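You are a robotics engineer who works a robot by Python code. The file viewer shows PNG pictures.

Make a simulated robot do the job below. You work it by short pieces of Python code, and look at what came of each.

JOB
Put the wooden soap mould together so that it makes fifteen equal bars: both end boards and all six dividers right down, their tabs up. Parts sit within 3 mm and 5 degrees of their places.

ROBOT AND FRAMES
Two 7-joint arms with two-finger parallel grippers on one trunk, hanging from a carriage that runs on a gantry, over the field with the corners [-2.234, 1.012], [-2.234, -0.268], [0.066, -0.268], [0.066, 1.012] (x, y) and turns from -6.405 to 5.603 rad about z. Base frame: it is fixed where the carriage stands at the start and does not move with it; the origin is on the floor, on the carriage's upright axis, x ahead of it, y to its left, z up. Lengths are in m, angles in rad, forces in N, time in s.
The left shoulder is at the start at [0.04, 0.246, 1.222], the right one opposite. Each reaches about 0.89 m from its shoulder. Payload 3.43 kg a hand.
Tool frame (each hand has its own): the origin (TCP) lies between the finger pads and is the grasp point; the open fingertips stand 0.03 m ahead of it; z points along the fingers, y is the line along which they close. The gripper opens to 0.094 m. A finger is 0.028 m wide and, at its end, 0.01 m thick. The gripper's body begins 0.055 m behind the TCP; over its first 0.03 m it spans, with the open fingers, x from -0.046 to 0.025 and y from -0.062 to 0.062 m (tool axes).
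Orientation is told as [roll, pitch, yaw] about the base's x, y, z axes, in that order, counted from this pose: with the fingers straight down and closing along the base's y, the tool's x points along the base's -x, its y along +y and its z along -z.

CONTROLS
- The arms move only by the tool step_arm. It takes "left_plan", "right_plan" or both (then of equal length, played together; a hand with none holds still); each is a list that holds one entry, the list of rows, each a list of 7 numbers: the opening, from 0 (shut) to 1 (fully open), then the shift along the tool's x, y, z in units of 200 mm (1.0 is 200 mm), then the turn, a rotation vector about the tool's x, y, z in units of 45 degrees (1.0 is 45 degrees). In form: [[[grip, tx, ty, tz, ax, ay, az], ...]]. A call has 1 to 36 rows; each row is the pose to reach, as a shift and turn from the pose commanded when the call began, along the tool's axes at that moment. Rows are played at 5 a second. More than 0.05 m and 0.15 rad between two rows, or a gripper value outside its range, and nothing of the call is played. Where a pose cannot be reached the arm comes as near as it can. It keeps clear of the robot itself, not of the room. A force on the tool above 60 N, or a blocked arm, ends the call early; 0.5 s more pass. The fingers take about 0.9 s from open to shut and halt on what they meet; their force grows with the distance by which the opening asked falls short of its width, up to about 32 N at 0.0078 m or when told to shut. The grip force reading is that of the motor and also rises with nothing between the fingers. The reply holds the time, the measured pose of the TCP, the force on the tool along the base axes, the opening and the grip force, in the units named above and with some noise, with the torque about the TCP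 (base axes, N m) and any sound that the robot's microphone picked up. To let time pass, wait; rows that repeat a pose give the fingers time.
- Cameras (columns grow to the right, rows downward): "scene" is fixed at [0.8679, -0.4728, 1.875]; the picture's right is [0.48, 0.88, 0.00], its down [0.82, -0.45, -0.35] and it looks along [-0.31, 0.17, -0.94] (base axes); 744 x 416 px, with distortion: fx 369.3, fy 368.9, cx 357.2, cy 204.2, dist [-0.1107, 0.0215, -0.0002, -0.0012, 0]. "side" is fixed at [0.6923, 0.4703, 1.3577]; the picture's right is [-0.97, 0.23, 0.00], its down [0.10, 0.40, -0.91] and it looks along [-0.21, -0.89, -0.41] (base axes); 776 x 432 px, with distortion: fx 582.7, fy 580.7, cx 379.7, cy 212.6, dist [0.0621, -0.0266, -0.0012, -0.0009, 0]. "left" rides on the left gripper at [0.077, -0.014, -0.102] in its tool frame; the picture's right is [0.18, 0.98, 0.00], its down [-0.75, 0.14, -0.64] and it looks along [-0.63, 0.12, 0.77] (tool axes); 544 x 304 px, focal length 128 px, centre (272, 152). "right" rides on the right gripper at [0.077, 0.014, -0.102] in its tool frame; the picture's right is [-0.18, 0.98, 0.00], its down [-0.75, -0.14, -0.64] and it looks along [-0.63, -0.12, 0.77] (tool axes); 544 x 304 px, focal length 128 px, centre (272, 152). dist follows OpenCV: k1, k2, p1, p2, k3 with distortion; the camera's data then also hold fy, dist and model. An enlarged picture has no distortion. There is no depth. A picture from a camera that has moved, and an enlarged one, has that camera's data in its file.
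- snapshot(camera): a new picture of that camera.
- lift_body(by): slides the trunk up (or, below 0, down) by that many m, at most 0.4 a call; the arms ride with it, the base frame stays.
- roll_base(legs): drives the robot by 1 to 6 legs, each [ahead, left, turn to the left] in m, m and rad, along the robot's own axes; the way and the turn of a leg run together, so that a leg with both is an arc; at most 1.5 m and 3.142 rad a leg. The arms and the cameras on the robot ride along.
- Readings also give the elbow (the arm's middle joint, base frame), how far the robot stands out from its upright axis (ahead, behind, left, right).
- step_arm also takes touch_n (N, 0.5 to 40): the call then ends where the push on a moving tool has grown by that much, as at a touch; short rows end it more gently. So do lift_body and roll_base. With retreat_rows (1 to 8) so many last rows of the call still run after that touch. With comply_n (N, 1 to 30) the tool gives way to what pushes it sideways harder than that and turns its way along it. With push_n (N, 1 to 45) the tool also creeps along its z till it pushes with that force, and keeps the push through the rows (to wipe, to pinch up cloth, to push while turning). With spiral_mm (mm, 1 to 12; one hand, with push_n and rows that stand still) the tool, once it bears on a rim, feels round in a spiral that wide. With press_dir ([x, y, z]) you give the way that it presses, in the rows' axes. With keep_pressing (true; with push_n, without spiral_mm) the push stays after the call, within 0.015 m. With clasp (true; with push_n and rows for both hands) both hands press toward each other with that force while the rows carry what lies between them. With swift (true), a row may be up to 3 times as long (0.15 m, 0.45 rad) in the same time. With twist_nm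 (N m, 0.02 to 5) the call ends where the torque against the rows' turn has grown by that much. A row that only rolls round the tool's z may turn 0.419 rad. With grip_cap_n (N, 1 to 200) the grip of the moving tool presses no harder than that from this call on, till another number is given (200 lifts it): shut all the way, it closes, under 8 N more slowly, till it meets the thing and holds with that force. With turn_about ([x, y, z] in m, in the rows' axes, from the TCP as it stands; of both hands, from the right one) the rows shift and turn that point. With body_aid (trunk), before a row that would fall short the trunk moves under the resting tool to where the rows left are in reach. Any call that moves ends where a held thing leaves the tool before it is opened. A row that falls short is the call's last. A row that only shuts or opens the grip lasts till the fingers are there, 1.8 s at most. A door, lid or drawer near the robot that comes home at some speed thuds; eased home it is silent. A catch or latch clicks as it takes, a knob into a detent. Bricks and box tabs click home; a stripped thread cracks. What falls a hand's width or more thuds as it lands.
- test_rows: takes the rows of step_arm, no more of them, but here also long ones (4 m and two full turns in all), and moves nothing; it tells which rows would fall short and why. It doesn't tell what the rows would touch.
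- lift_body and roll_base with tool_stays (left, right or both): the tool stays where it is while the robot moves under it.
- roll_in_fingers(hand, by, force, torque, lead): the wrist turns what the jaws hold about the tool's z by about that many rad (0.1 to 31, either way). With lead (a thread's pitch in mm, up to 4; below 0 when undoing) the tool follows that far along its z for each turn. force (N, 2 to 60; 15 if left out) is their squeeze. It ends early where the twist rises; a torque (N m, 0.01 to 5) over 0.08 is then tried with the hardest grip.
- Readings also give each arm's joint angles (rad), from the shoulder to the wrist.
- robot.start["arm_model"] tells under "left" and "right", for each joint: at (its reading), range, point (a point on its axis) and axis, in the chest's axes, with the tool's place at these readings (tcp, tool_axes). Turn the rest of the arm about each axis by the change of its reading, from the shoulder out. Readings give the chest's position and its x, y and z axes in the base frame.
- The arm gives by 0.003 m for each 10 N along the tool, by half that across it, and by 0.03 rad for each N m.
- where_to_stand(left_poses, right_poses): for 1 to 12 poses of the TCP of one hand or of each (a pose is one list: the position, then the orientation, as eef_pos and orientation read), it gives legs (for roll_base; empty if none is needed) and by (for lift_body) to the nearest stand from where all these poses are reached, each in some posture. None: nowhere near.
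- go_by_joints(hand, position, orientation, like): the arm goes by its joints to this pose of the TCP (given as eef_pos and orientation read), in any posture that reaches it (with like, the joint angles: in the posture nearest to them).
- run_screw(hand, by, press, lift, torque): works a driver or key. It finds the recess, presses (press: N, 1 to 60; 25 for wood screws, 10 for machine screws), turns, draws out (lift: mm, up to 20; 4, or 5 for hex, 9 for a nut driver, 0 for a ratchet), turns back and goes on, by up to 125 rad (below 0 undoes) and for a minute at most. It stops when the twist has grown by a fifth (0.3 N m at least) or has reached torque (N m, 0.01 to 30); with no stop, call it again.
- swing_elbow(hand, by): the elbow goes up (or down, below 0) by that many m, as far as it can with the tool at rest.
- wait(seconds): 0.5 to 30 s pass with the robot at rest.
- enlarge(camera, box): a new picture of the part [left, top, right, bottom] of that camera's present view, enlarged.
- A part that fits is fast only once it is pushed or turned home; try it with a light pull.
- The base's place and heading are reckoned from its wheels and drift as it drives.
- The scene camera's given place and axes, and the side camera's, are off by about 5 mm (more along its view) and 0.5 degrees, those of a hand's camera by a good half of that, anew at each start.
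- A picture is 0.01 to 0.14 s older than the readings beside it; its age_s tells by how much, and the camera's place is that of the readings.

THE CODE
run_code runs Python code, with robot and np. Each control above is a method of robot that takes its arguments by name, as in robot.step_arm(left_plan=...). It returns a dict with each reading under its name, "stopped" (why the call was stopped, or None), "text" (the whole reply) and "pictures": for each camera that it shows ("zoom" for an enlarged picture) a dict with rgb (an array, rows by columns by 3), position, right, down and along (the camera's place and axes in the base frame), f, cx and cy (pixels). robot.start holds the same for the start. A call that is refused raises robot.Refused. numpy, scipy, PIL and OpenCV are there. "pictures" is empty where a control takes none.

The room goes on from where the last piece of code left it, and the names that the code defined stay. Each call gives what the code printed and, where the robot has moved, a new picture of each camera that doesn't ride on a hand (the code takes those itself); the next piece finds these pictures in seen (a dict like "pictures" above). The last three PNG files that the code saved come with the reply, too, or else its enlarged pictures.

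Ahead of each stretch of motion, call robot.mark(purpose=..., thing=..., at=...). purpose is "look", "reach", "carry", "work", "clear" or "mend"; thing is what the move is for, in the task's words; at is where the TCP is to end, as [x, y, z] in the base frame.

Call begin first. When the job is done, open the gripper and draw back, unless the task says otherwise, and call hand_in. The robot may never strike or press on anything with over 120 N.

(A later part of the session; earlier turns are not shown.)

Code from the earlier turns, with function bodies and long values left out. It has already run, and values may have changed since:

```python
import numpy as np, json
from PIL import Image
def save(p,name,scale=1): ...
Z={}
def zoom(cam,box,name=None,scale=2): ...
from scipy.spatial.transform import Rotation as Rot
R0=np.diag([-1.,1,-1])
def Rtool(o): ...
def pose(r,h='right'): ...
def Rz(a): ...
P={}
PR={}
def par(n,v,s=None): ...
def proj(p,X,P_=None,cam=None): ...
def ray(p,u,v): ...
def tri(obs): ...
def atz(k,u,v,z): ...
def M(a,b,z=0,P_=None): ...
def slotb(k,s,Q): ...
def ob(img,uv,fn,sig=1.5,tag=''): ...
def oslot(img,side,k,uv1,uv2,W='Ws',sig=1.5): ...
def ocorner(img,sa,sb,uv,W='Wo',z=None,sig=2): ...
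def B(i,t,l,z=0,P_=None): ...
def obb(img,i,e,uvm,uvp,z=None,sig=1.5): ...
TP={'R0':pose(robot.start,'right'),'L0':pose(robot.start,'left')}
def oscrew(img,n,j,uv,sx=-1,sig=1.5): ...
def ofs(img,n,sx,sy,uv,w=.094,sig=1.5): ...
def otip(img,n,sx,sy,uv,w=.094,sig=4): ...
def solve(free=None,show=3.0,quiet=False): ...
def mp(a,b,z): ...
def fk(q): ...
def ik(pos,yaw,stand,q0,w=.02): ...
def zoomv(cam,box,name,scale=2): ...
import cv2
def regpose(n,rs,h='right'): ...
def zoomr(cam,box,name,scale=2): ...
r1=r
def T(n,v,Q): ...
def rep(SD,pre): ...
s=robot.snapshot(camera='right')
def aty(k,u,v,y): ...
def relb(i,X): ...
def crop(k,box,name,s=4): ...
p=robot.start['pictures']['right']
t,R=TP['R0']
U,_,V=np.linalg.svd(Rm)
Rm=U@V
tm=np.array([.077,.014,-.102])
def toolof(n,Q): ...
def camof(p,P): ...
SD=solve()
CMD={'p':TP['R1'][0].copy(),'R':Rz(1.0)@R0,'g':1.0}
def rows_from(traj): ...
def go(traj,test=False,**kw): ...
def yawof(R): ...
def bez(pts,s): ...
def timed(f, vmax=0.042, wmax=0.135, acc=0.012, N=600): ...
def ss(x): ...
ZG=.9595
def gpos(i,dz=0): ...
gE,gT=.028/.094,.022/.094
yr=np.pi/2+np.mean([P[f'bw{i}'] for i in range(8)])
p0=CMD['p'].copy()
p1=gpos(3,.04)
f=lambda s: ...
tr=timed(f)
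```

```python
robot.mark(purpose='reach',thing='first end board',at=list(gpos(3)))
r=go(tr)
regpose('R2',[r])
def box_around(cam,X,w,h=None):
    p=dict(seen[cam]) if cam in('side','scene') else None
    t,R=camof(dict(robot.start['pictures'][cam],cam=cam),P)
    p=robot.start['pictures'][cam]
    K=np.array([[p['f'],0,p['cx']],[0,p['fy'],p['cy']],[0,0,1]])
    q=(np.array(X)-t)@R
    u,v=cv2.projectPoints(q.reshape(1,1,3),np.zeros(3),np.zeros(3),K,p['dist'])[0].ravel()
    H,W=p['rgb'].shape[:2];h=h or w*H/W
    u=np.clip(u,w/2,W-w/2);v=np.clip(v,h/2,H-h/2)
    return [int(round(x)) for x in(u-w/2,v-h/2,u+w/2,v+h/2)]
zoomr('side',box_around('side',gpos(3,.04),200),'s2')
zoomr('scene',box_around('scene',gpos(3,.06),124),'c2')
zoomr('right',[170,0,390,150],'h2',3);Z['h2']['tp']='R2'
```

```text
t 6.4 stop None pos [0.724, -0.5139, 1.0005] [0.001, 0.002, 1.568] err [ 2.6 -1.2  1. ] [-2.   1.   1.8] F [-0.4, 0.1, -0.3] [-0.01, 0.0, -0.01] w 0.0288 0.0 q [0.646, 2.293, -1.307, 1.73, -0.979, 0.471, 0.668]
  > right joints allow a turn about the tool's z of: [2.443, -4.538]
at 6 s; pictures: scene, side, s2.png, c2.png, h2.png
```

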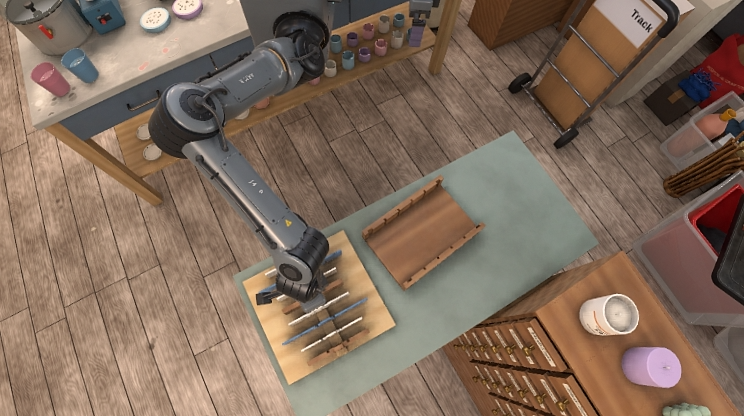

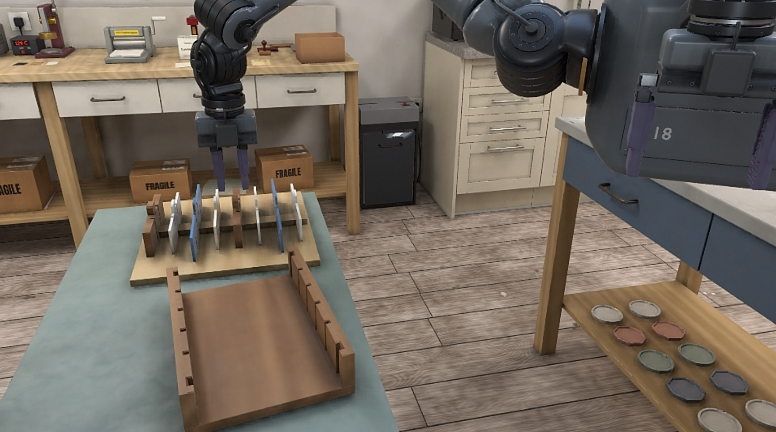

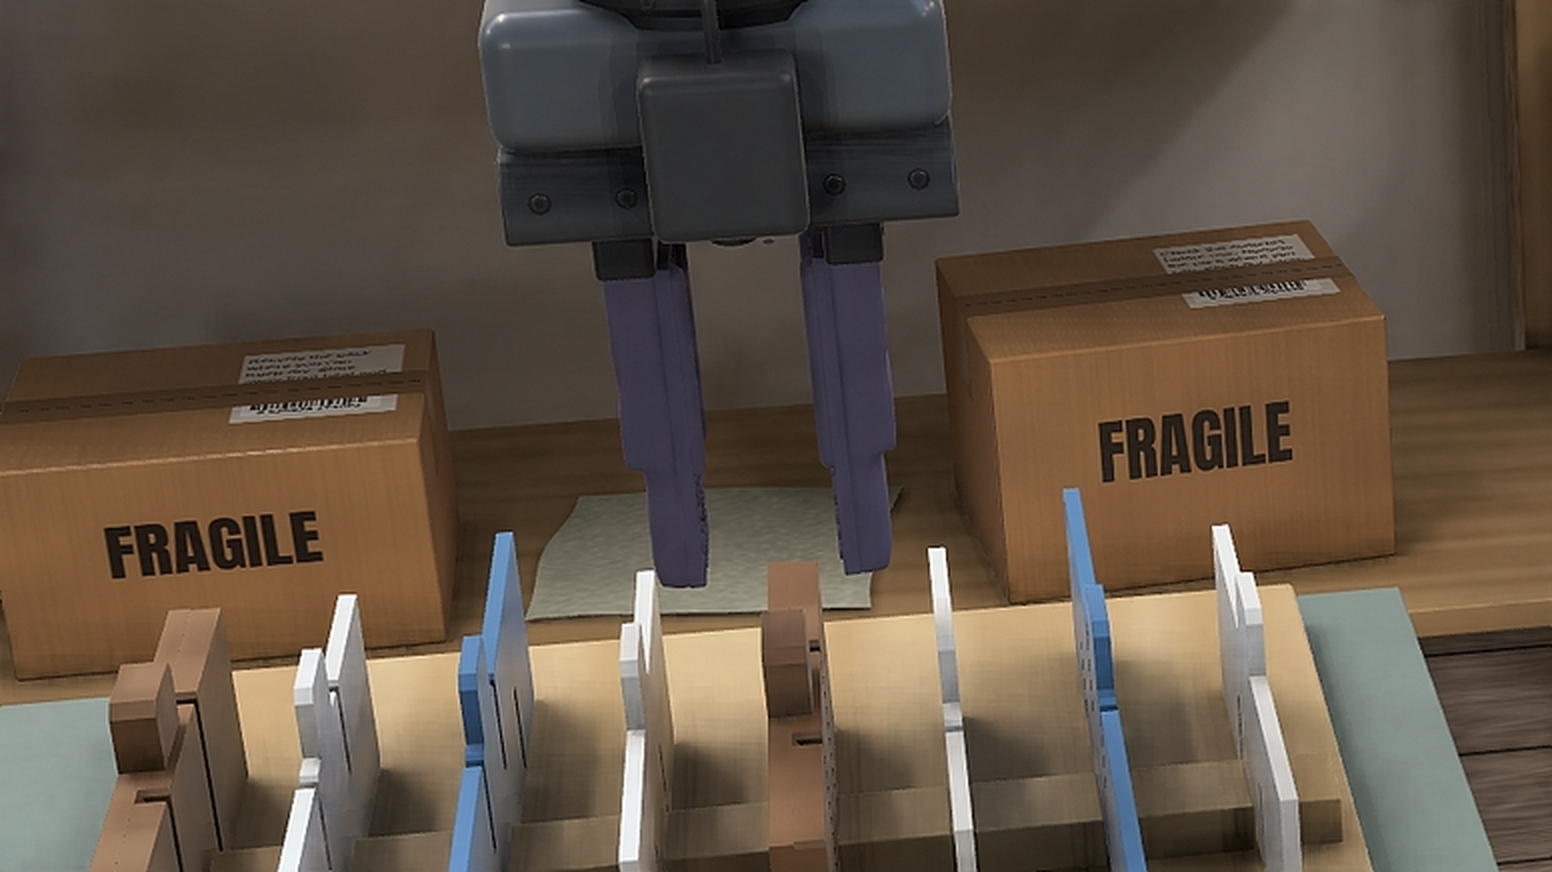

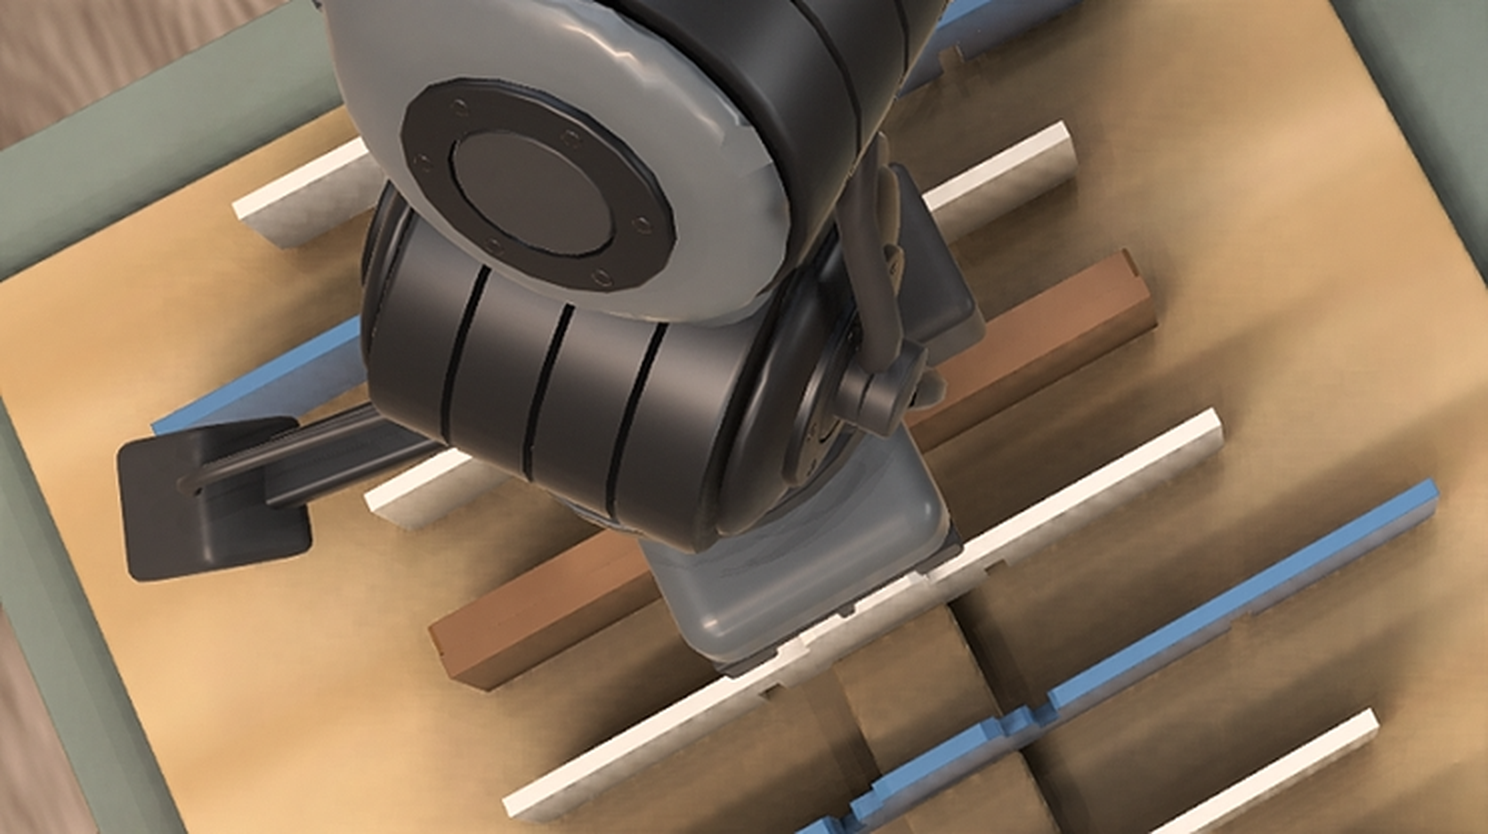

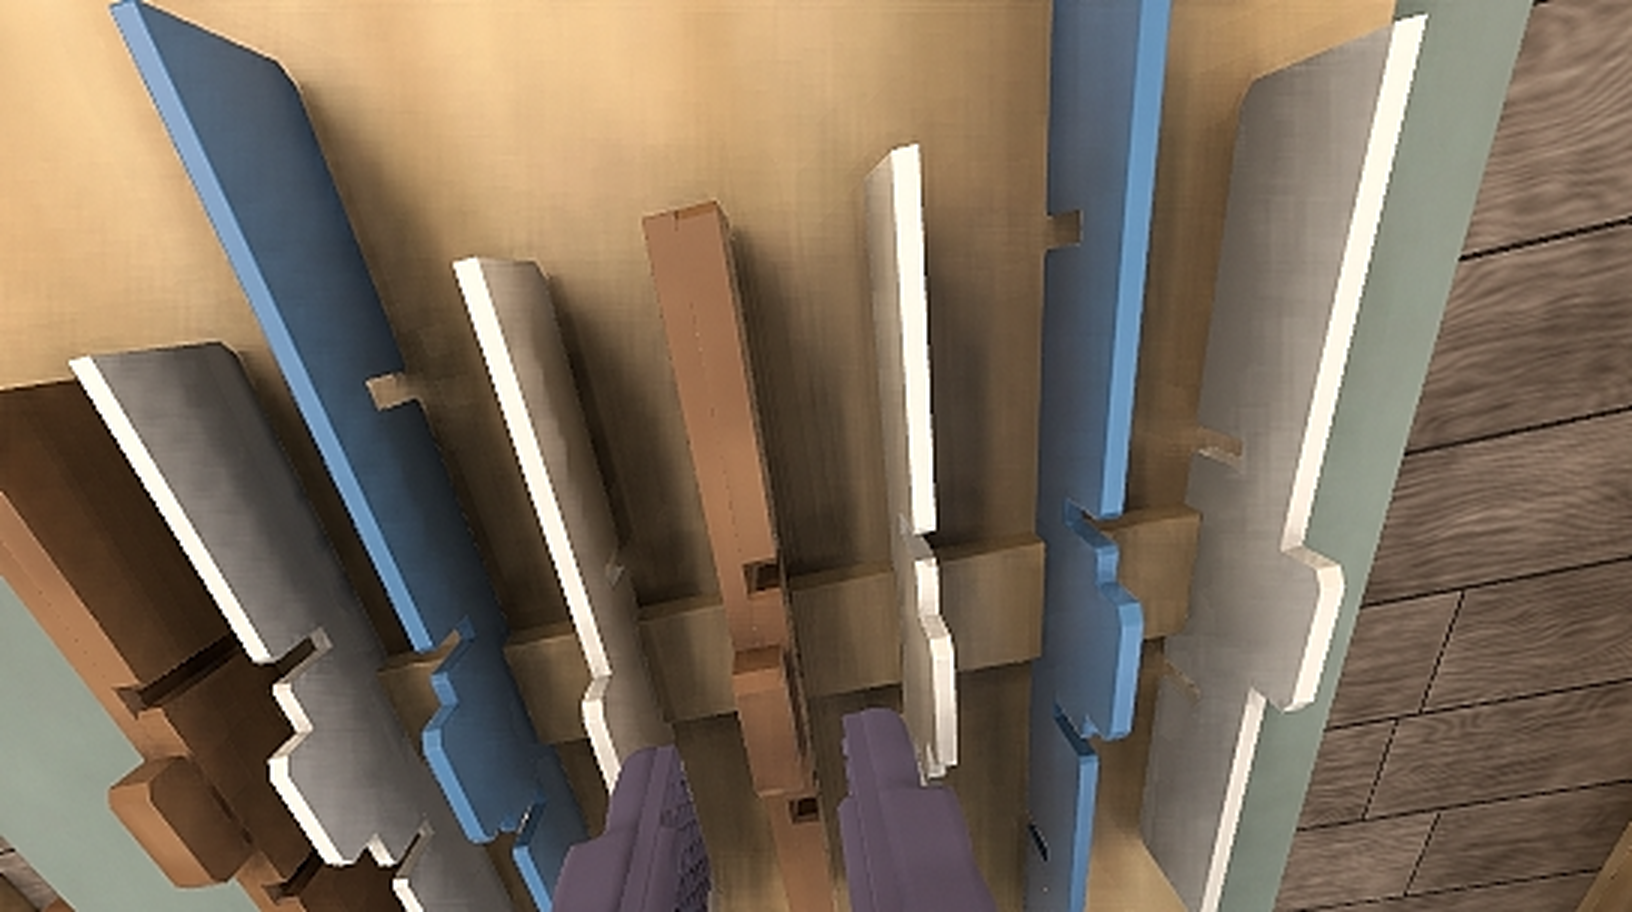

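```python
for j,uv in zip((-2,-1,1,2),((539,203),(626,197),(833,185),(918,179))): oscrew('s2','R2',j,uv)
obb('h2',0,-1,(1428,15),(1395,20));obb('h2',2,-1,(919,144),(891,149));obb('h2',3,-1,None,(642,218));obb('h2',4,-1,(476,258),(453,262));obb('h2',5,-1,(133,0),(110,5),sig=2.5);obb('h2',6,-1,(88,357),(69,361))
ob('h2',(935,530),lambda Q:B(2,-.002,-.030,0,Q),2);ob('h2',(1122,514),lambda Q:B(1,-.002,-.0262,0,Q),2);ob('h2',(414,652),lambda Q:B(5,.002,-.0262,0,Q),2);ob('h2',(253,661),lambda Q:B(6,.002,-.030,0,Q),2)
SD=solve();rep(SD,('m','d','bx','by','bw','bz','s','R','right','l','t'))
print(toolof('R2',P)[0], yawof(toolof('R2',P)[1]))
def fkw(r):
    t,R,_=fk(r['right_joint angles']);A=np.array(r['chest axes']).T
    return np.array(r['chest position'])+A@t, Rot.from_matrix(A@R@R0.T).as_euler('xyz')
print(fkw(r),fkw(r1),r['chest position'],r['chest axes'])
```

```text
rms 0.5540834935283315
side_t0=1.4±1.0; side_r0=0.2±0.4; side_t1=2.3±0.4; side_r1=-2.3±1.1; side_t2=-2.2±0.7; side_r2=-3.4±0.6; scene_t0=3.6±1.1; scene_r0=1.6±0.8; scene_t1=-0.8±0.8; scene_r1=1.0±1.1; scene_t2=2.6±0.8; scene_r2=0.0±1.2; right_t0=-0.1±0.2; right_r0=1.0±1.6; right_t1=0.0±0.3; right_r1=-1.0±1.2; right_t2=4.4±0.4; right_r2=-3.0±1.4; left_t0=-0.0±3.0; left_r0=0.0±5.0; left_t1=0.0±3.0; left_r1=-0.0±5.0; left_t2=-0.0±4.8; left_r2=0.0±5.0; mx=708.7±0.4; my=-176.6±0.4; mz=939.3±0.4; myaw=136.7±1.3; bx0=617.9±0.4; by0=-514.7±0.5; bw0=-2.4±1.7; bx1=652.9±0.4; by1=-514.8±0.6; bw1=-2.8±1.5; bx2=687.8±0.4; by2=-515.0±0.5; bw2=-2.9±1.6; bx3=722.7±0.4; by3=-515.0±0.6; bw3=-4.1±1.9; bx4=757.8±0.4; by4=-515.1±0.5; bw4=-2.5±1.7; bx5=792.8±0.4; by5=-515.3±0.6; bw5=-3.0±1.5; bx6=827.7±0.5; by6=-515.4±0.6; bw6=-2.9±1.7; bx7=862.6±0.5; by7=-515.2±0.6; bw7=-2.4±2.0; bz=936.2±0.4; lW=83.3±0.1; lB=117.1±0.1; lE=82.8±0.1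; tW=2.0±0.0; tB=2.0±0.1; tE=5.8±0.1; sx=23.9±0.2; sy1=21.5±0.1; sy2=39.3±0.1; sz=-63.9±0.2; R0_t0=0.0±0.4; R0_r0=-0.0±0.9; R0_t1=-0.1±0.3; R0_r1=-0.0±1.0; R0_t2=0.1±0.2; R0_r2=0.0±1.0; R1_t0=0.4±0.4; R1_r0=-0.1±0.9; R1_t1=-1.0±0.4; R1_r1=-0.2±0.8; R1_t2=0.5±0.2; R1_r2=0.5±0.9; dx=0.8±0.7; dy=-0.8±1.1; dw=0.2±1.8; R2_t0=-0.2±0.4; R2_r0=-0.0±0.9; R2_t1=0.6±0.5; R2_r1=0.4±0.9; R2_t2=-0.0±0.3; R2_r2=-0.4±0.9
[ 0.7237693  -0.51325836  1.00049904] 1.567583407366177
(array([ 0.72298674, -0.51234227,  1.00083612]), array([0.00225659, 0.00263424, 1.56855016])) (array([ 0.62524726, -0.10585794,  1.18708411]), array([8.97214658e-04, 1.03065977e-03, 9.99897715e-01])) [0.0583, -0.2062, 1.2221] [[0.5403, 0.8415, 0.0], [-0.8415, 0.5403, 0.0], [0.0, 0.0, 1.0]]
at 6 s; pictures: none, as the robot has not moved
```

```python
for n in TP:
    for i in range(3): PR[f'{n}_t{i}']=(0.,.0008);PR[f'{n}_r{i}']=(0.,.0015)
SD=solve();rep(SD,('m','bx','by','bw','bz','R'))
ZG=P['bz']+.0225
yr=np.pi/2+np.mean([P[f'bw{i}'] for i in range(8)])
tt,Rt=toolof('R2',P);print(tt,yawof(Rt),gpos(3),yr)
CMD['p']=tt.copy();CMD['R']=Rot.from_rotvec(.6*Rot.from_matrix(Rt@CMD['R'].T).as_rotvec()).as_matrix()@CMD['R']
def slerp(Ra,Rb,s): return Rot.from_rotvec(s*Rot.from_matrix(Rb@Ra.T).as_rotvec()).as_matrix()@Ra
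def line(p1,R1,g,n,early=1.0):
    p0,Ra=CMD['p'].copy(),CMD['R'].copy();out=[]
    for k in range(1,n+1):
        s=ss(k/n) if n>2 else k/n;e=ss(k/n/early)
        p=p0+(p1-p0)*np.array([e,e,s]);out.append((p,slerp(Ra,R1,e),g))
    return out
tr=line(gpos(3),Rz(yr)@R0,gE,4,.6)
tr+=[(tr[-1][0],tr[-1][1],0.)]*2
r=go(tr);regpose('G3',[r])
zoomr('side',box_around('side',gpos(3,.01),180),'s3')
zoomr('right',[200,0,340,150],'h3',3);Z['h3']['tp']='G3'
```

```text
rms 0.5471701147360061
mx=708.7±0.6; my=-176.5±0.7; mz=939.5±0.5; myaw=135.7±1.7; bx0=617.6±0.7; by0=-514.3±0.8; bw0=-3.4±2.1; bx1=652.6±0.7; by1=-514.4±0.8; bw1=-3.7±1.9; bx2=687.5±0.7; by2=-514.6±0.8; bw2=-3.8±2.0; bx3=722.4±0.7; by3=-514.7±0.9; bw3=-5.0±2.2; bx4=757.4±0.7; by4=-514.9±0.9; bw4=-3.5±2.0; bx5=792.4±0.8; by5=-515.0±0.9; bw5=-4.0±1.9; bx6=827.3±0.8; by6=-515.2±0.9; bw6=-3.9±2.0; bx7=862.2±0.8; by7=-515.1±0.9; bw7=-3.4±2.3; bz=936.4±0.5; R0_t0=0.0±0.7; R0_r0=-0.1±1.3; R0_t1=0.0±0.6; R0_r1=-0.1±1.4; R0_t2=0.1±0.4; R0_r2=0.1±1.4; R1_t0=0.6±0.6; R1_r0=0.0±1.2; R1_t1=-1.1±0.6; R1_r1=-0.4±1.1; R1_t2=0.5±0.4; R1_r2=0.7±1.2; R2_t0=-0.5±0.7; R2_r0=-0.2±1.3; R2_t1=1.0±0.8; R2_r1=0.3±1.1; R2_t2=0.2±0.5; R2_r2=-0.6±1.2
[ 0.72348472 -0.51288445  1.00069312] 1.5673973227633615 [ 0.72235328 -0.51471984  0.95894827] 1.566962005719028
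t 8.3 stop None pos [0.7211, -0.5156, 0.9586] [0.0, -0.002, 1.566] err [-1.3 -0.9 -0.3] [ 2. -0. -1.] F [0.4, 0.2, 0.0] [0.01, 0.01, 0.0] w 0.0112 32.0 q [0.684, 2.238, -1.407, 1.724, -0.902, 0.41, 0.682]
  > right joints allow a turn about the tool's z of: [2.443, -4.712]
at 8 s; pictures: scene, side, s3.png, h3.png
```

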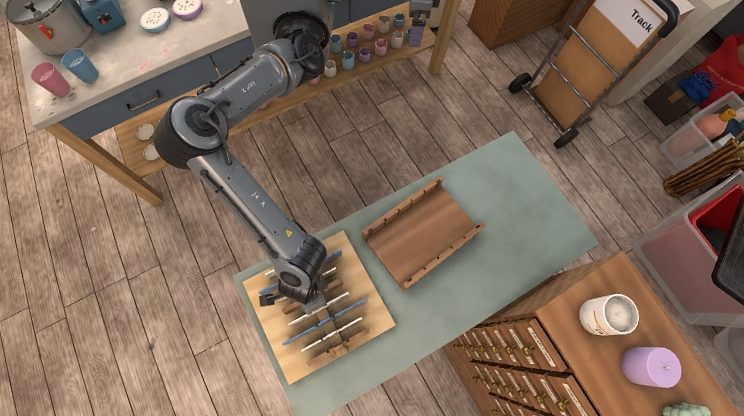

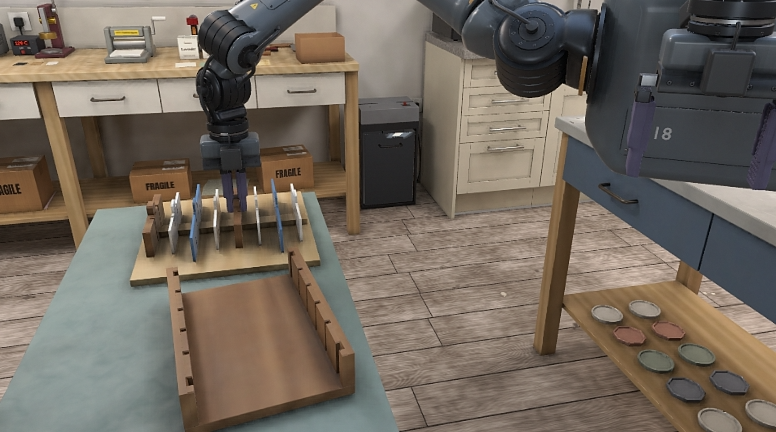

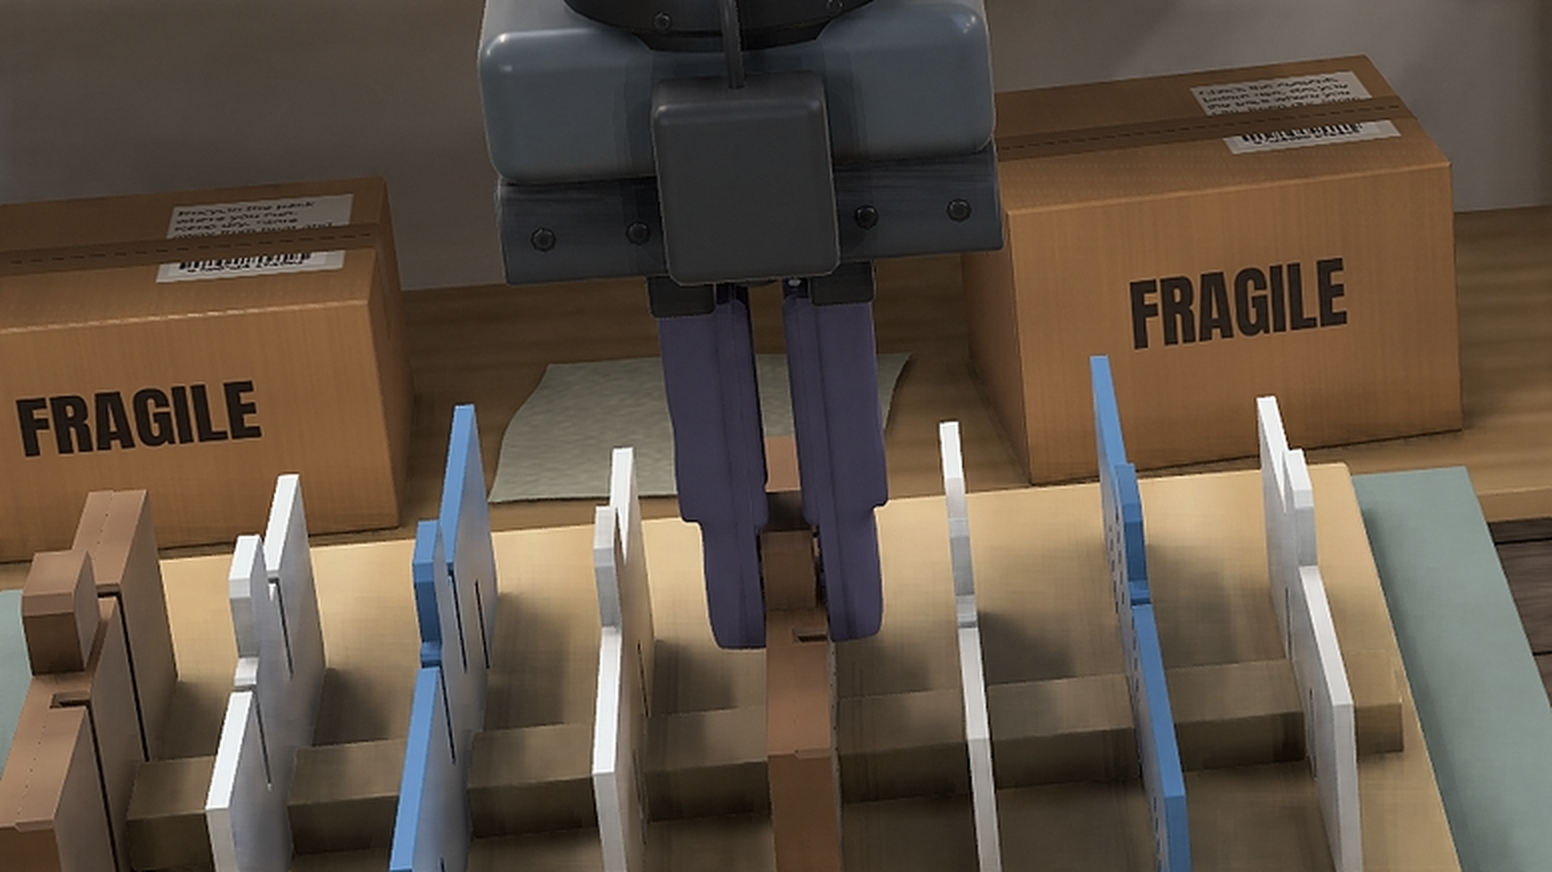

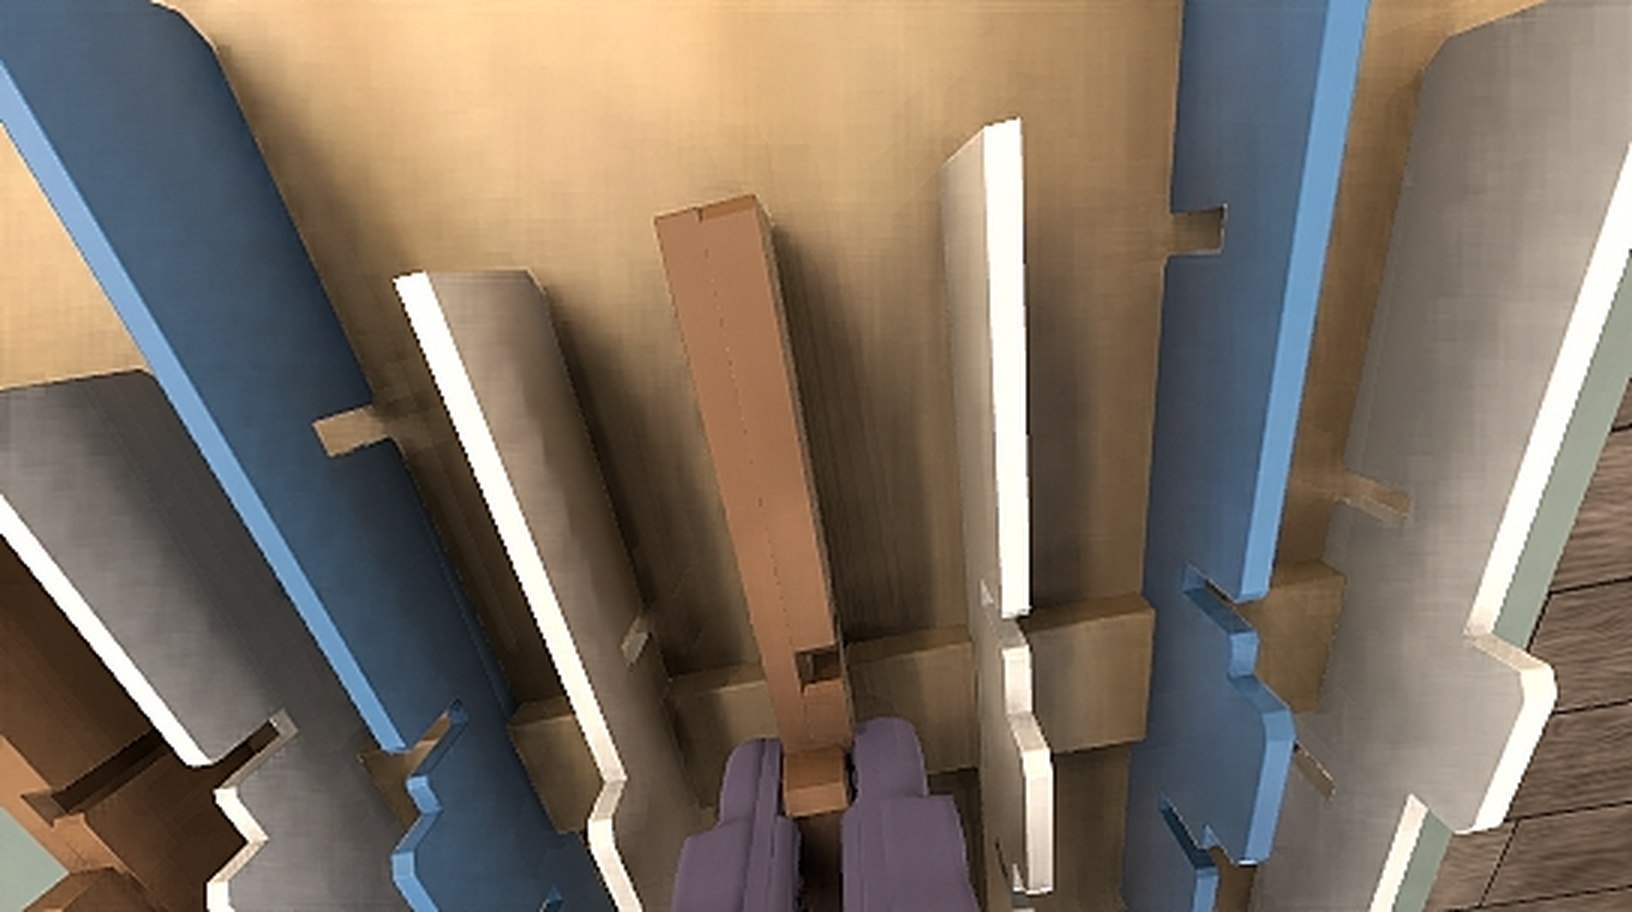

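```python
for j,uv in zip((-2,-1,1,2),((543,239),(638,232),(866,216),(958,210))): oscrew('s3','G3',j,uv)
obb('h3',2,-1,(1021,117),(984,126));obb('h3',4,-1,(425,271),(393,278))
for i in range(3): PR[f'G3_t{i}']=(0.,.0008);PR[f'G3_r{i}']=(0.,.0015)
ob('h3',(1029,612),lambda Q:B(2,-.002,-.030,0,Q),2);ob('h3',(1268,595),lambda Q:B(1,-.002,-.0262,0,Q),2);ob('h3',(384,750),lambda Q:B(5,.002,-.0262,0,Q),2);ob('h3',(190,765),lambda Q:B(6,.002,-.030,0,Q),2)
SD=solve();rep(SD,('m','bx3','by3','bz','G3'))
tt,Rt=toolof('G3',P);print(tt,Rot.from_matrix(Rt@R0.T).as_euler('xyz'),CMD['p'])
print('board in tool',Rt.T@(B(3,0,0)-tt), 'corner seen',Rt.T@(atz('h3',654,218,P['bz'])-tt))
def timed(f,vmax=.046,wmax=.145,acc=.012,N=600):
    S=np.linspace(0,1,N);X=[f(s) for s in S]
    d=np.array([(np.linalg.norm(b[0]-a[0])**4+(Rot.from_matrix(a[1].T@b[1]).magnitude()*vmax/wmax)**4)**.25 for a,b in zip(X,X[1:])])+1e-9
    L=np.r_[0,np.cumsum(d)];mid=(L[1:]+L[:-1])/2
    v=np.minimum(vmax,np.minimum(np.sqrt(2*acc*mid),np.sqrt(2*acc*.6*(L[-1]-mid))))
    t=np.r_[0,np.cumsum(d/v)];n=int(np.ceil(t[-1]))
    return [f(s) for s in np.interp(np.arange(1,n+1)/n*t[-1],t,S)]
def hop(p1,yaw1,za,zb,g0,g1=None,h=.035,yaw0=None):
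    # straight up to za, an arch to zb over p1 while turning, straight down to p1
    p0=CMD['p'].copy();Ra=CMD['R'].copy();y0=CMD['yaw'] if yaw0 is None else yaw0;g1=g0 if g1 is None else g1
    a=np.r_[p0[:2],za];b=np.r_[p1[:2],zb];top=max(za,zb)+h
    tilt=Ra@(Rz(y0)@R0).T
    def f(s):
        if s<.2: return p0+(a-p0)*s/.2,Ra,g0
        if s>.9: return b+(p1-b)*(s-.9)/.1,Rz(yaw1)@R0,g1
        u=(s-.2)/.7;e=ss(u)
        return bez([a,np.r_[a[:2],top],np.r_[b[:2],top],b],u),slerp(tilt,np.eye(3),e)@Rz(y0+(yaw1-y0)*e)@R0,g0+(g1-g0)*e
    return timed(f)
CMD['yaw']=yr
HB=.045+.0225   # TCP above the board's lower edge
ph=M(0,-P['be'],HB+.005)
tr=hop(ph,P['myaw'],ZG+.068,ph[2]+.008,0.)
print(len(tr),go(tr,test=True)['text'])
for p,R,g in tr: print(p.round(3),round(yawof(R),2))
```

```text
rms 0.5421155056051936
mx=708.8±0.6; my=-176.9±0.5; mz=939.3±0.5; myaw=135.3±1.6; bx3=722.2±0.6; by3=-515.2±0.6; bz=936.3±0.5; G3_t0=0.1±0.5; G3_r0=0.4±1.4; G3_t1=0.5±0.6; G3_r1=-1.2±1.3; G3_t2=0.2±0.4; G3_r2=1.2±1.2
[ 0.72123562 -0.51509145  0.95882091] [-1.21153707e-03 -2.44681459e-03  1.56723784e+00] [ 0.72235328 -0.51471984  0.95894827]
board in tool [ 0.00018136 -0.00095953  0.02253593] corner seen [ 0.08293067 -0.00569145  0.02233919]
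17 every row is in reach
[ 0.722 -0.515  0.966] 1.57
[ 0.722 -0.515  0.985] 1.57
[ 0.722 -0.515  1.015] 1.57
[ 0.722 -0.502  1.04 ] 1.48
[ 0.723 -0.48   1.047] 1.34
[ 0.723 -0.459  1.05 ] 1.2
[ 0.723 -0.437  1.052] 1.06
[ 0.723 -0.415  1.052] 0.92
[ 0.724 -0.393  1.052] 0.78
[ 0.724 -0.372  1.051] 0.64
[ 0.724 -0.35   1.048] 0.5
[ 0.724 -0.332  1.044] 0.38
[ 0.725 -0.316  1.04 ] 0.28
[ 0.725 -0.305  1.034] 0.2
[ 0.725 -0.296  1.026] 0.15
[ 0.725 -0.295  1.016] 0.14
[ 0.725 -0.295  1.012] 0.14
at 8 s; pictures: scene, side
```

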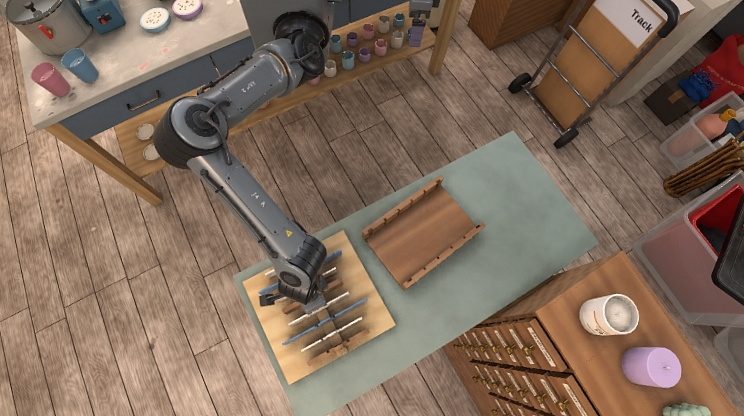

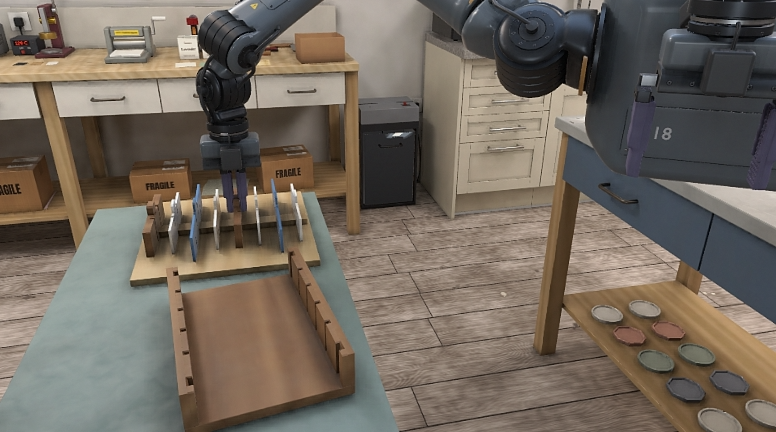

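```python
robot.mark(purpose='carry',thing='first end board',at=list(M(0,-P['be'],.0225)))
r=go(tr);CMD['yaw']=P['myaw']
def regp(n,r):
    regpose(n,[r])
    for i in range(3): PR[f'{n}_t{i}']=(0.,.0008);PR[f'{n}_r{i}']=(0.,.0015)
regp('H3',r)
zoomr('side',box_around('side',M(0,-P['be'],.05),230),'s4')
zoomr('scene',box_around('scene',M(0,-P['be'],.04),124),'c4')
zoomr('right',[200,0,340,110],'h4',3);Z['h4']['tp']='H3'
```

```text
t 12.2 stop None pos [0.7224, -0.2941, 1.0108] [-0.003, 0.0, 0.138] err [-2.4  0.5 -1. ] [-3.  -0.4  2.7] F [0.2, 0.5, -0.1] [-0.01, 0.03, -0.01] w 0.0112 32.2 q [0.408, 2.032, -0.67, 1.89, -1.23, 0.33, 2.567]
  > right joints allow a turn about the tool's z of: [0.349, -5.934]
at 12 s; pictures: scene, side, s4.png, c4.png, h4.png
```

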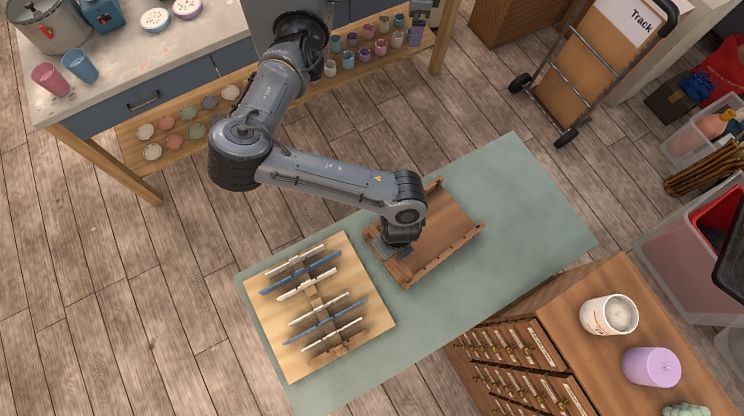

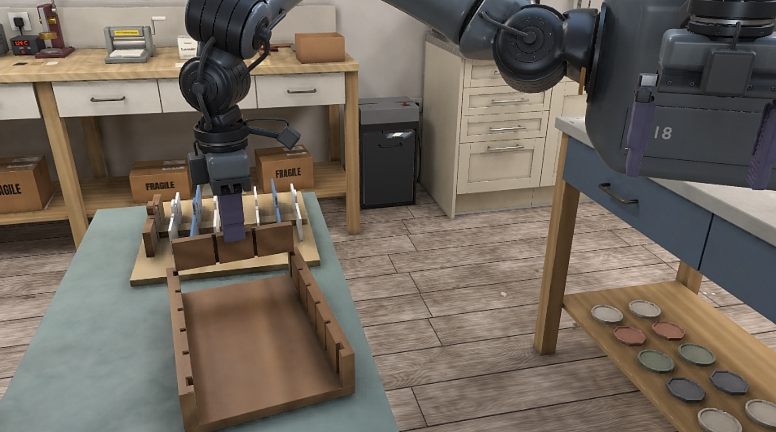

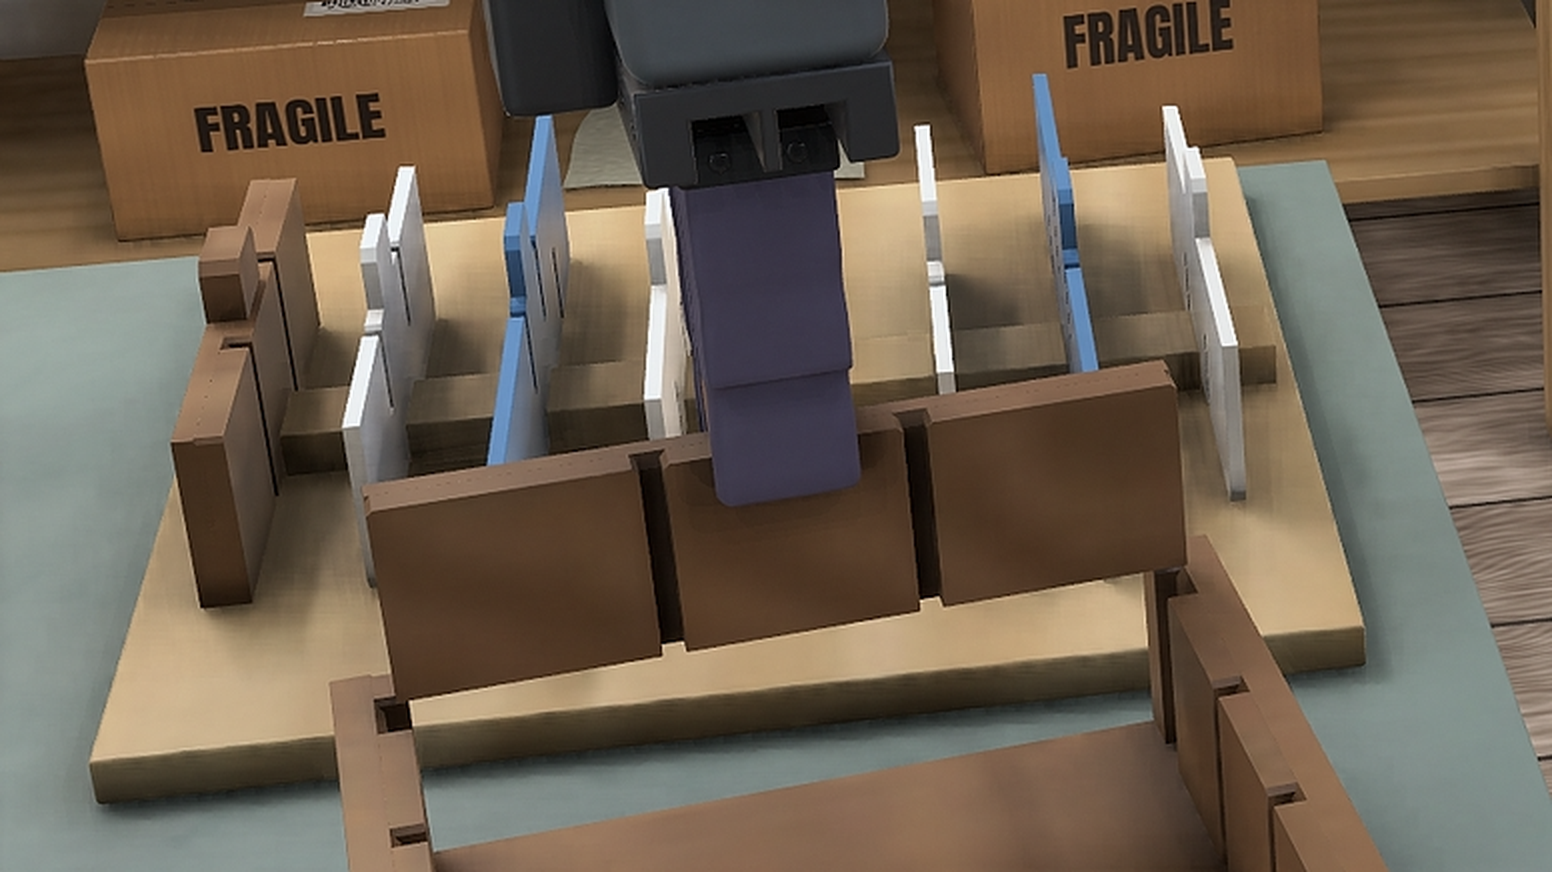

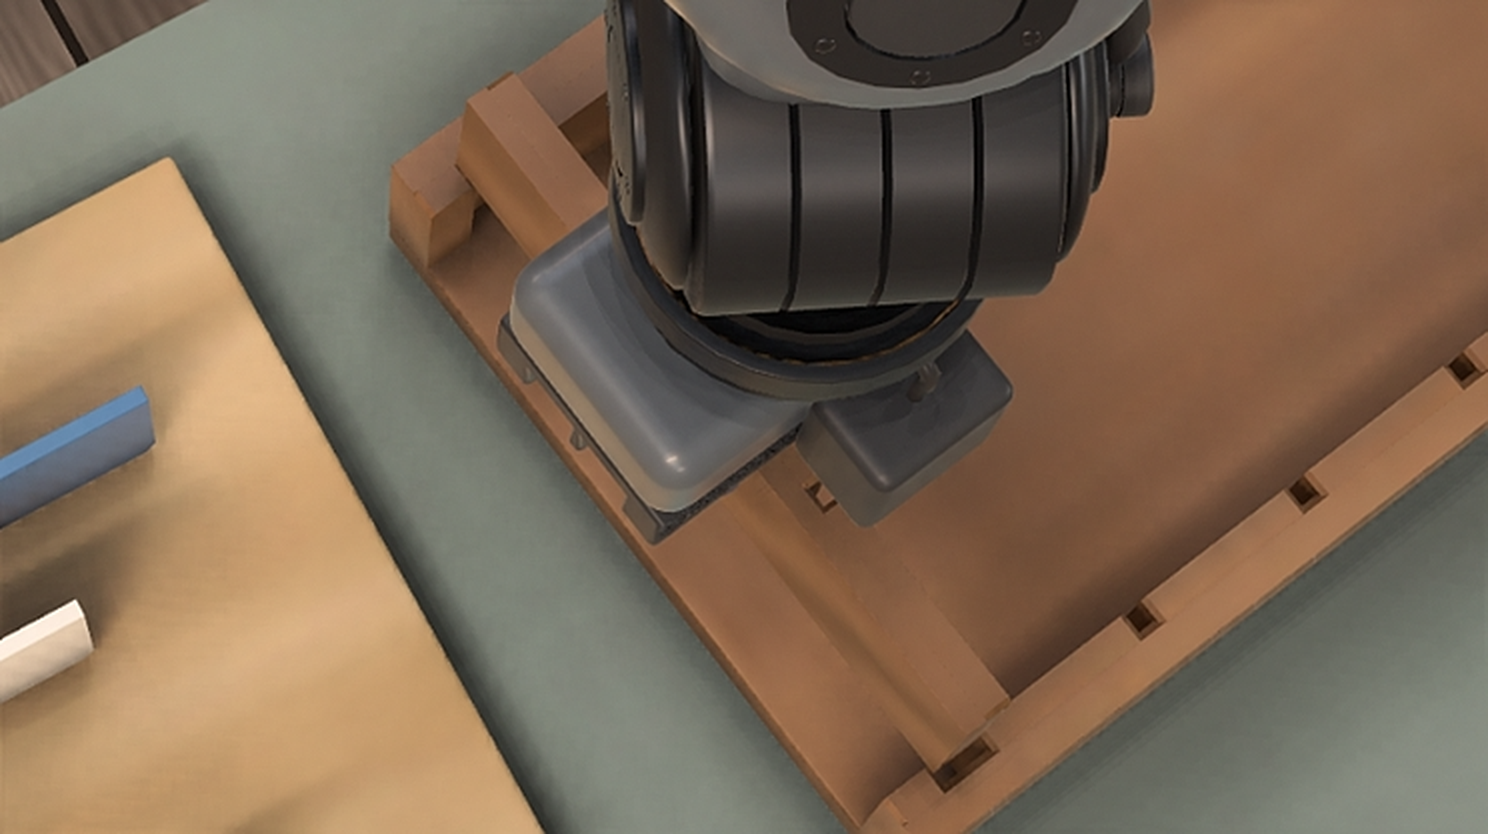

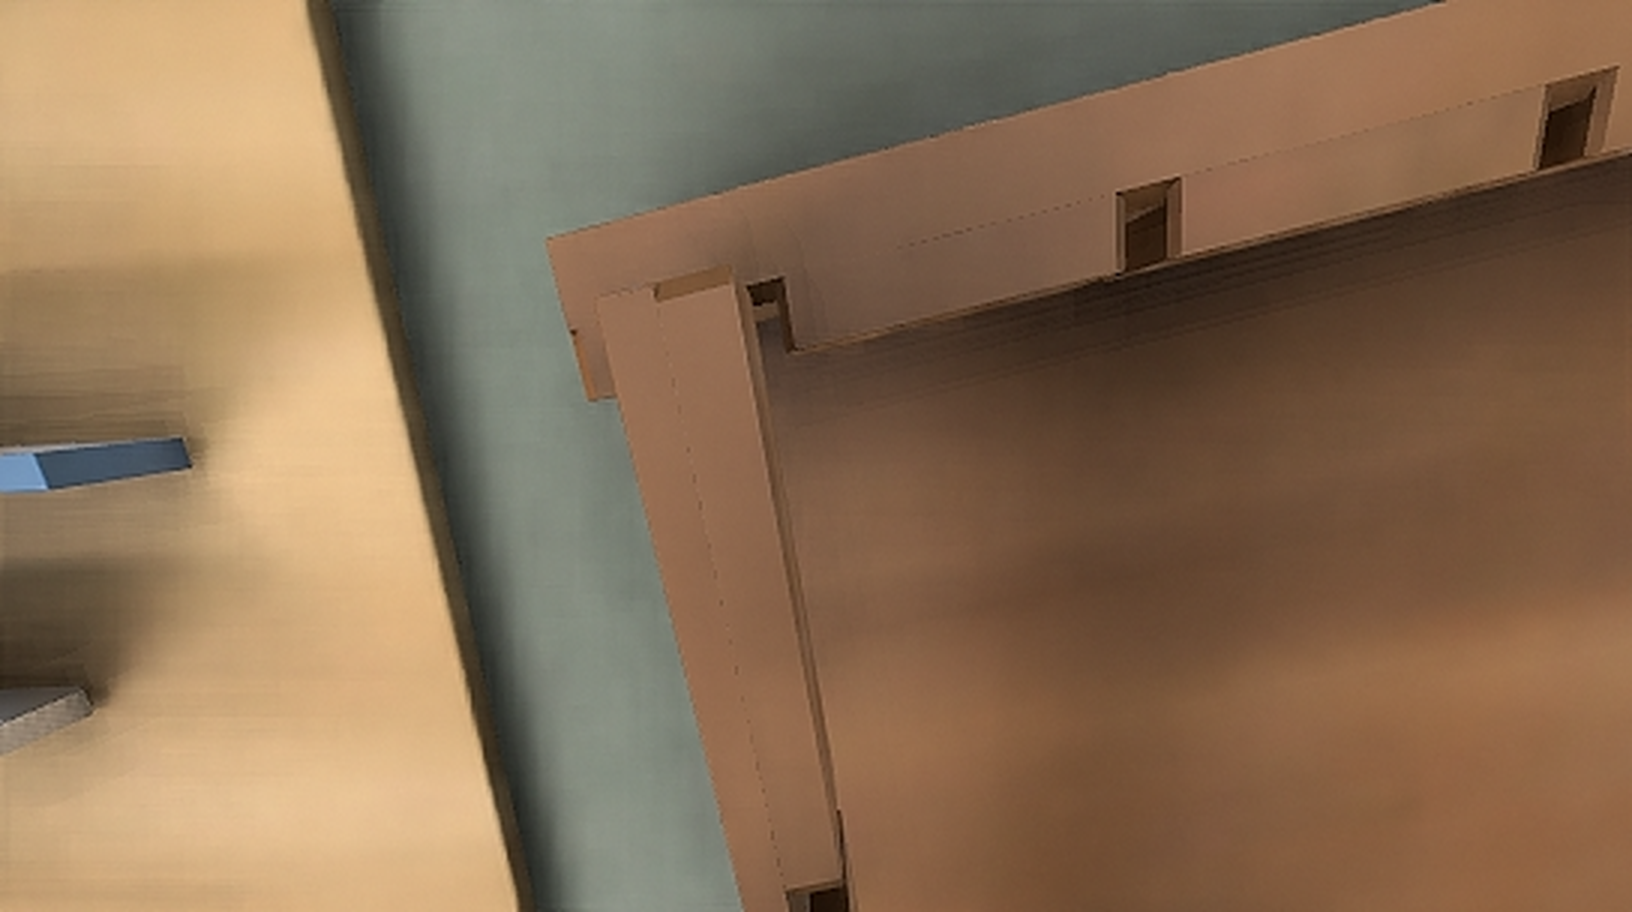

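```python
ocorner('h4',-1,-1,(546,239));oslot('h4',-1,0,None,(785,277));oslot('h4',-1,0,None,(796,350),'Wi');oslot('h4',-1,1,(1116,193),(1181,177));oslot('h4',-1,1,None,(1181,253),'Wi');oslot('h4',-1,2,(1546,85),(1619,66))
ocorner('c4',-1,-1,(392,166));oslot('c4',1,1,(1142,638),(1165,619));oslot('c4',1,2,(1305,513),(1328,495));ocorner('s4',1,-1,(329,682));ocorner('s4',-1,-1,(1206,534))
ofs('s4','H3',-1,1,(719,160),w=.0112);ofs('s4','H3',1,1,(796,149),w=.0112)
def heldpars(n):
    for i in range(3): par(f'{n}_h{i}',0.,[.002,.0004,.002][i]);par(f'{n}_w{i}',0.,[.004,.01,.003][i])
def HBd(n,l,t,z,Q):
    # held board: l along tool x, t along tool y, z down from the board's top
    tt,Rt=toolof(n,Q)
    v=Rot.from_rotvec([Q[f'{n}_w{i}'] for i in range(3)]).apply([l,t,z])+[Q[f'{n}_h0'],Q[f'{n}_h1'],Q[f'{n}_h2']+.0225]
    return tt+Rt@v
def oh(img,n,k,sl,st,z,uv,sig=2,dl=0): ob(img,uv,lambda Q:HBd(n,sl*(Q['l'+k]-dl),st*Q['t'+k],Q['hE'] if z=='b' else z,Q),sig,f'held{n},{sl},{st},{z}')
heldpars('H3')
oh('s4','H3','E',-1,1,'b',(397,702));oh('s4','H3','E',1,1,'b',(1186,566));oh('s4','H3','E',-1,-1,0,(362,484));oh('s4','H3','E',1,-1,0,(1164,361))
oh('c4','H3','E',1,-1,0,(465,103));oh('c4','H3','E',1,-1,'b',(457,165));oh('c4','H3','E',1,1,.0012,(515,72));oh('c4','H3','E',-1,1,.0012,(1010,703));oh('c4','H3','E',-1,-1,'b',(940,768),3)
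oh('h4','H3','E',1,-1,0,(596,298));oh('h4','H3','E',1,1,.0012,(733,266));ob('h4',(841,881),lambda Q:HBd('H3',.0305,Q['tE'],0,Q),2)
SD=solve();rep(SD,('m','H3','l','t','h','W','p','be','right'))
def inM(X): return Rz(-P['myaw'])@(X-M(0,0,0))
def heldrep(n,k):
    for sl in(1,-1): print('bottom end',sl,(1000*inM(HBd(n,sl*P['l'+k],0,P['hE'],P))).round(2),'top',(1000*inM(HBd(n,sl*P['l'+k],0,0,P))).round(2))
heldrep('H3','E');print(toolof('H3',P)[0],CMD['p'])
```

```text
rms 0.5726776419459394
right_t0=-0.2±0.2; right_r0=0.6±1.6; right_t1=-0.1±0.3; right_r1=-1.2±1.3; right_t2=4.5±0.3; right_r2=-2.7±1.5; left_t0=0.0±3.0; left_r0=0.0±5.0; left_t1=-0.0±3.0; left_r1=-0.0±5.0; left_t2=0.0±4.8; left_r2=-0.0±5.0; mx=708.4±0.5; my=-176.5±0.5; mz=939.2±0.4; myaw=136.0±1.4; Wo=93.7±0.1; Ws=85.6±0.1; Wi=79.1±0.1; p=45.9±0.1; hs=3.6±0.0; be=118.8±0.2; he=7.5±0.1; lW=83.3±0.1; lB=117.0±0.2; lE=82.7±0.1; tW=2.0±0.0; tB=2.0±0.1; tE=5.9±0.1; hE=44.5±0.3; H3_t0=0.9±0.5; H3_r0=0.0±1.4; H3_t1=-1.4±0.5; H3_r1=0.3±1.3; H3_t2=0.7±0.4; H3_r2=-0.6±1.1; H3_h0=0.1±0.2; H3_w0=1.2±3.8; H3_h1=0.1±0.2; H3_w1=-1.0±2.7; H3_h2=-0.1±0.4; H3_w2=0.4±2.0
bottom end 1 [ -84.22 -120.15    5.29] top [ -84.25 -119.96   49.79]
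bottom end -1 [  81.22 -119.98    5.4 ] top [  81.19 -119.8    49.9 ]
[ 0.72328151 -0.29551599  1.01151204] [ 0.72479106 -0.29462909  1.01182216]
at 12 s; pictures: none, as the robot has not moved
```

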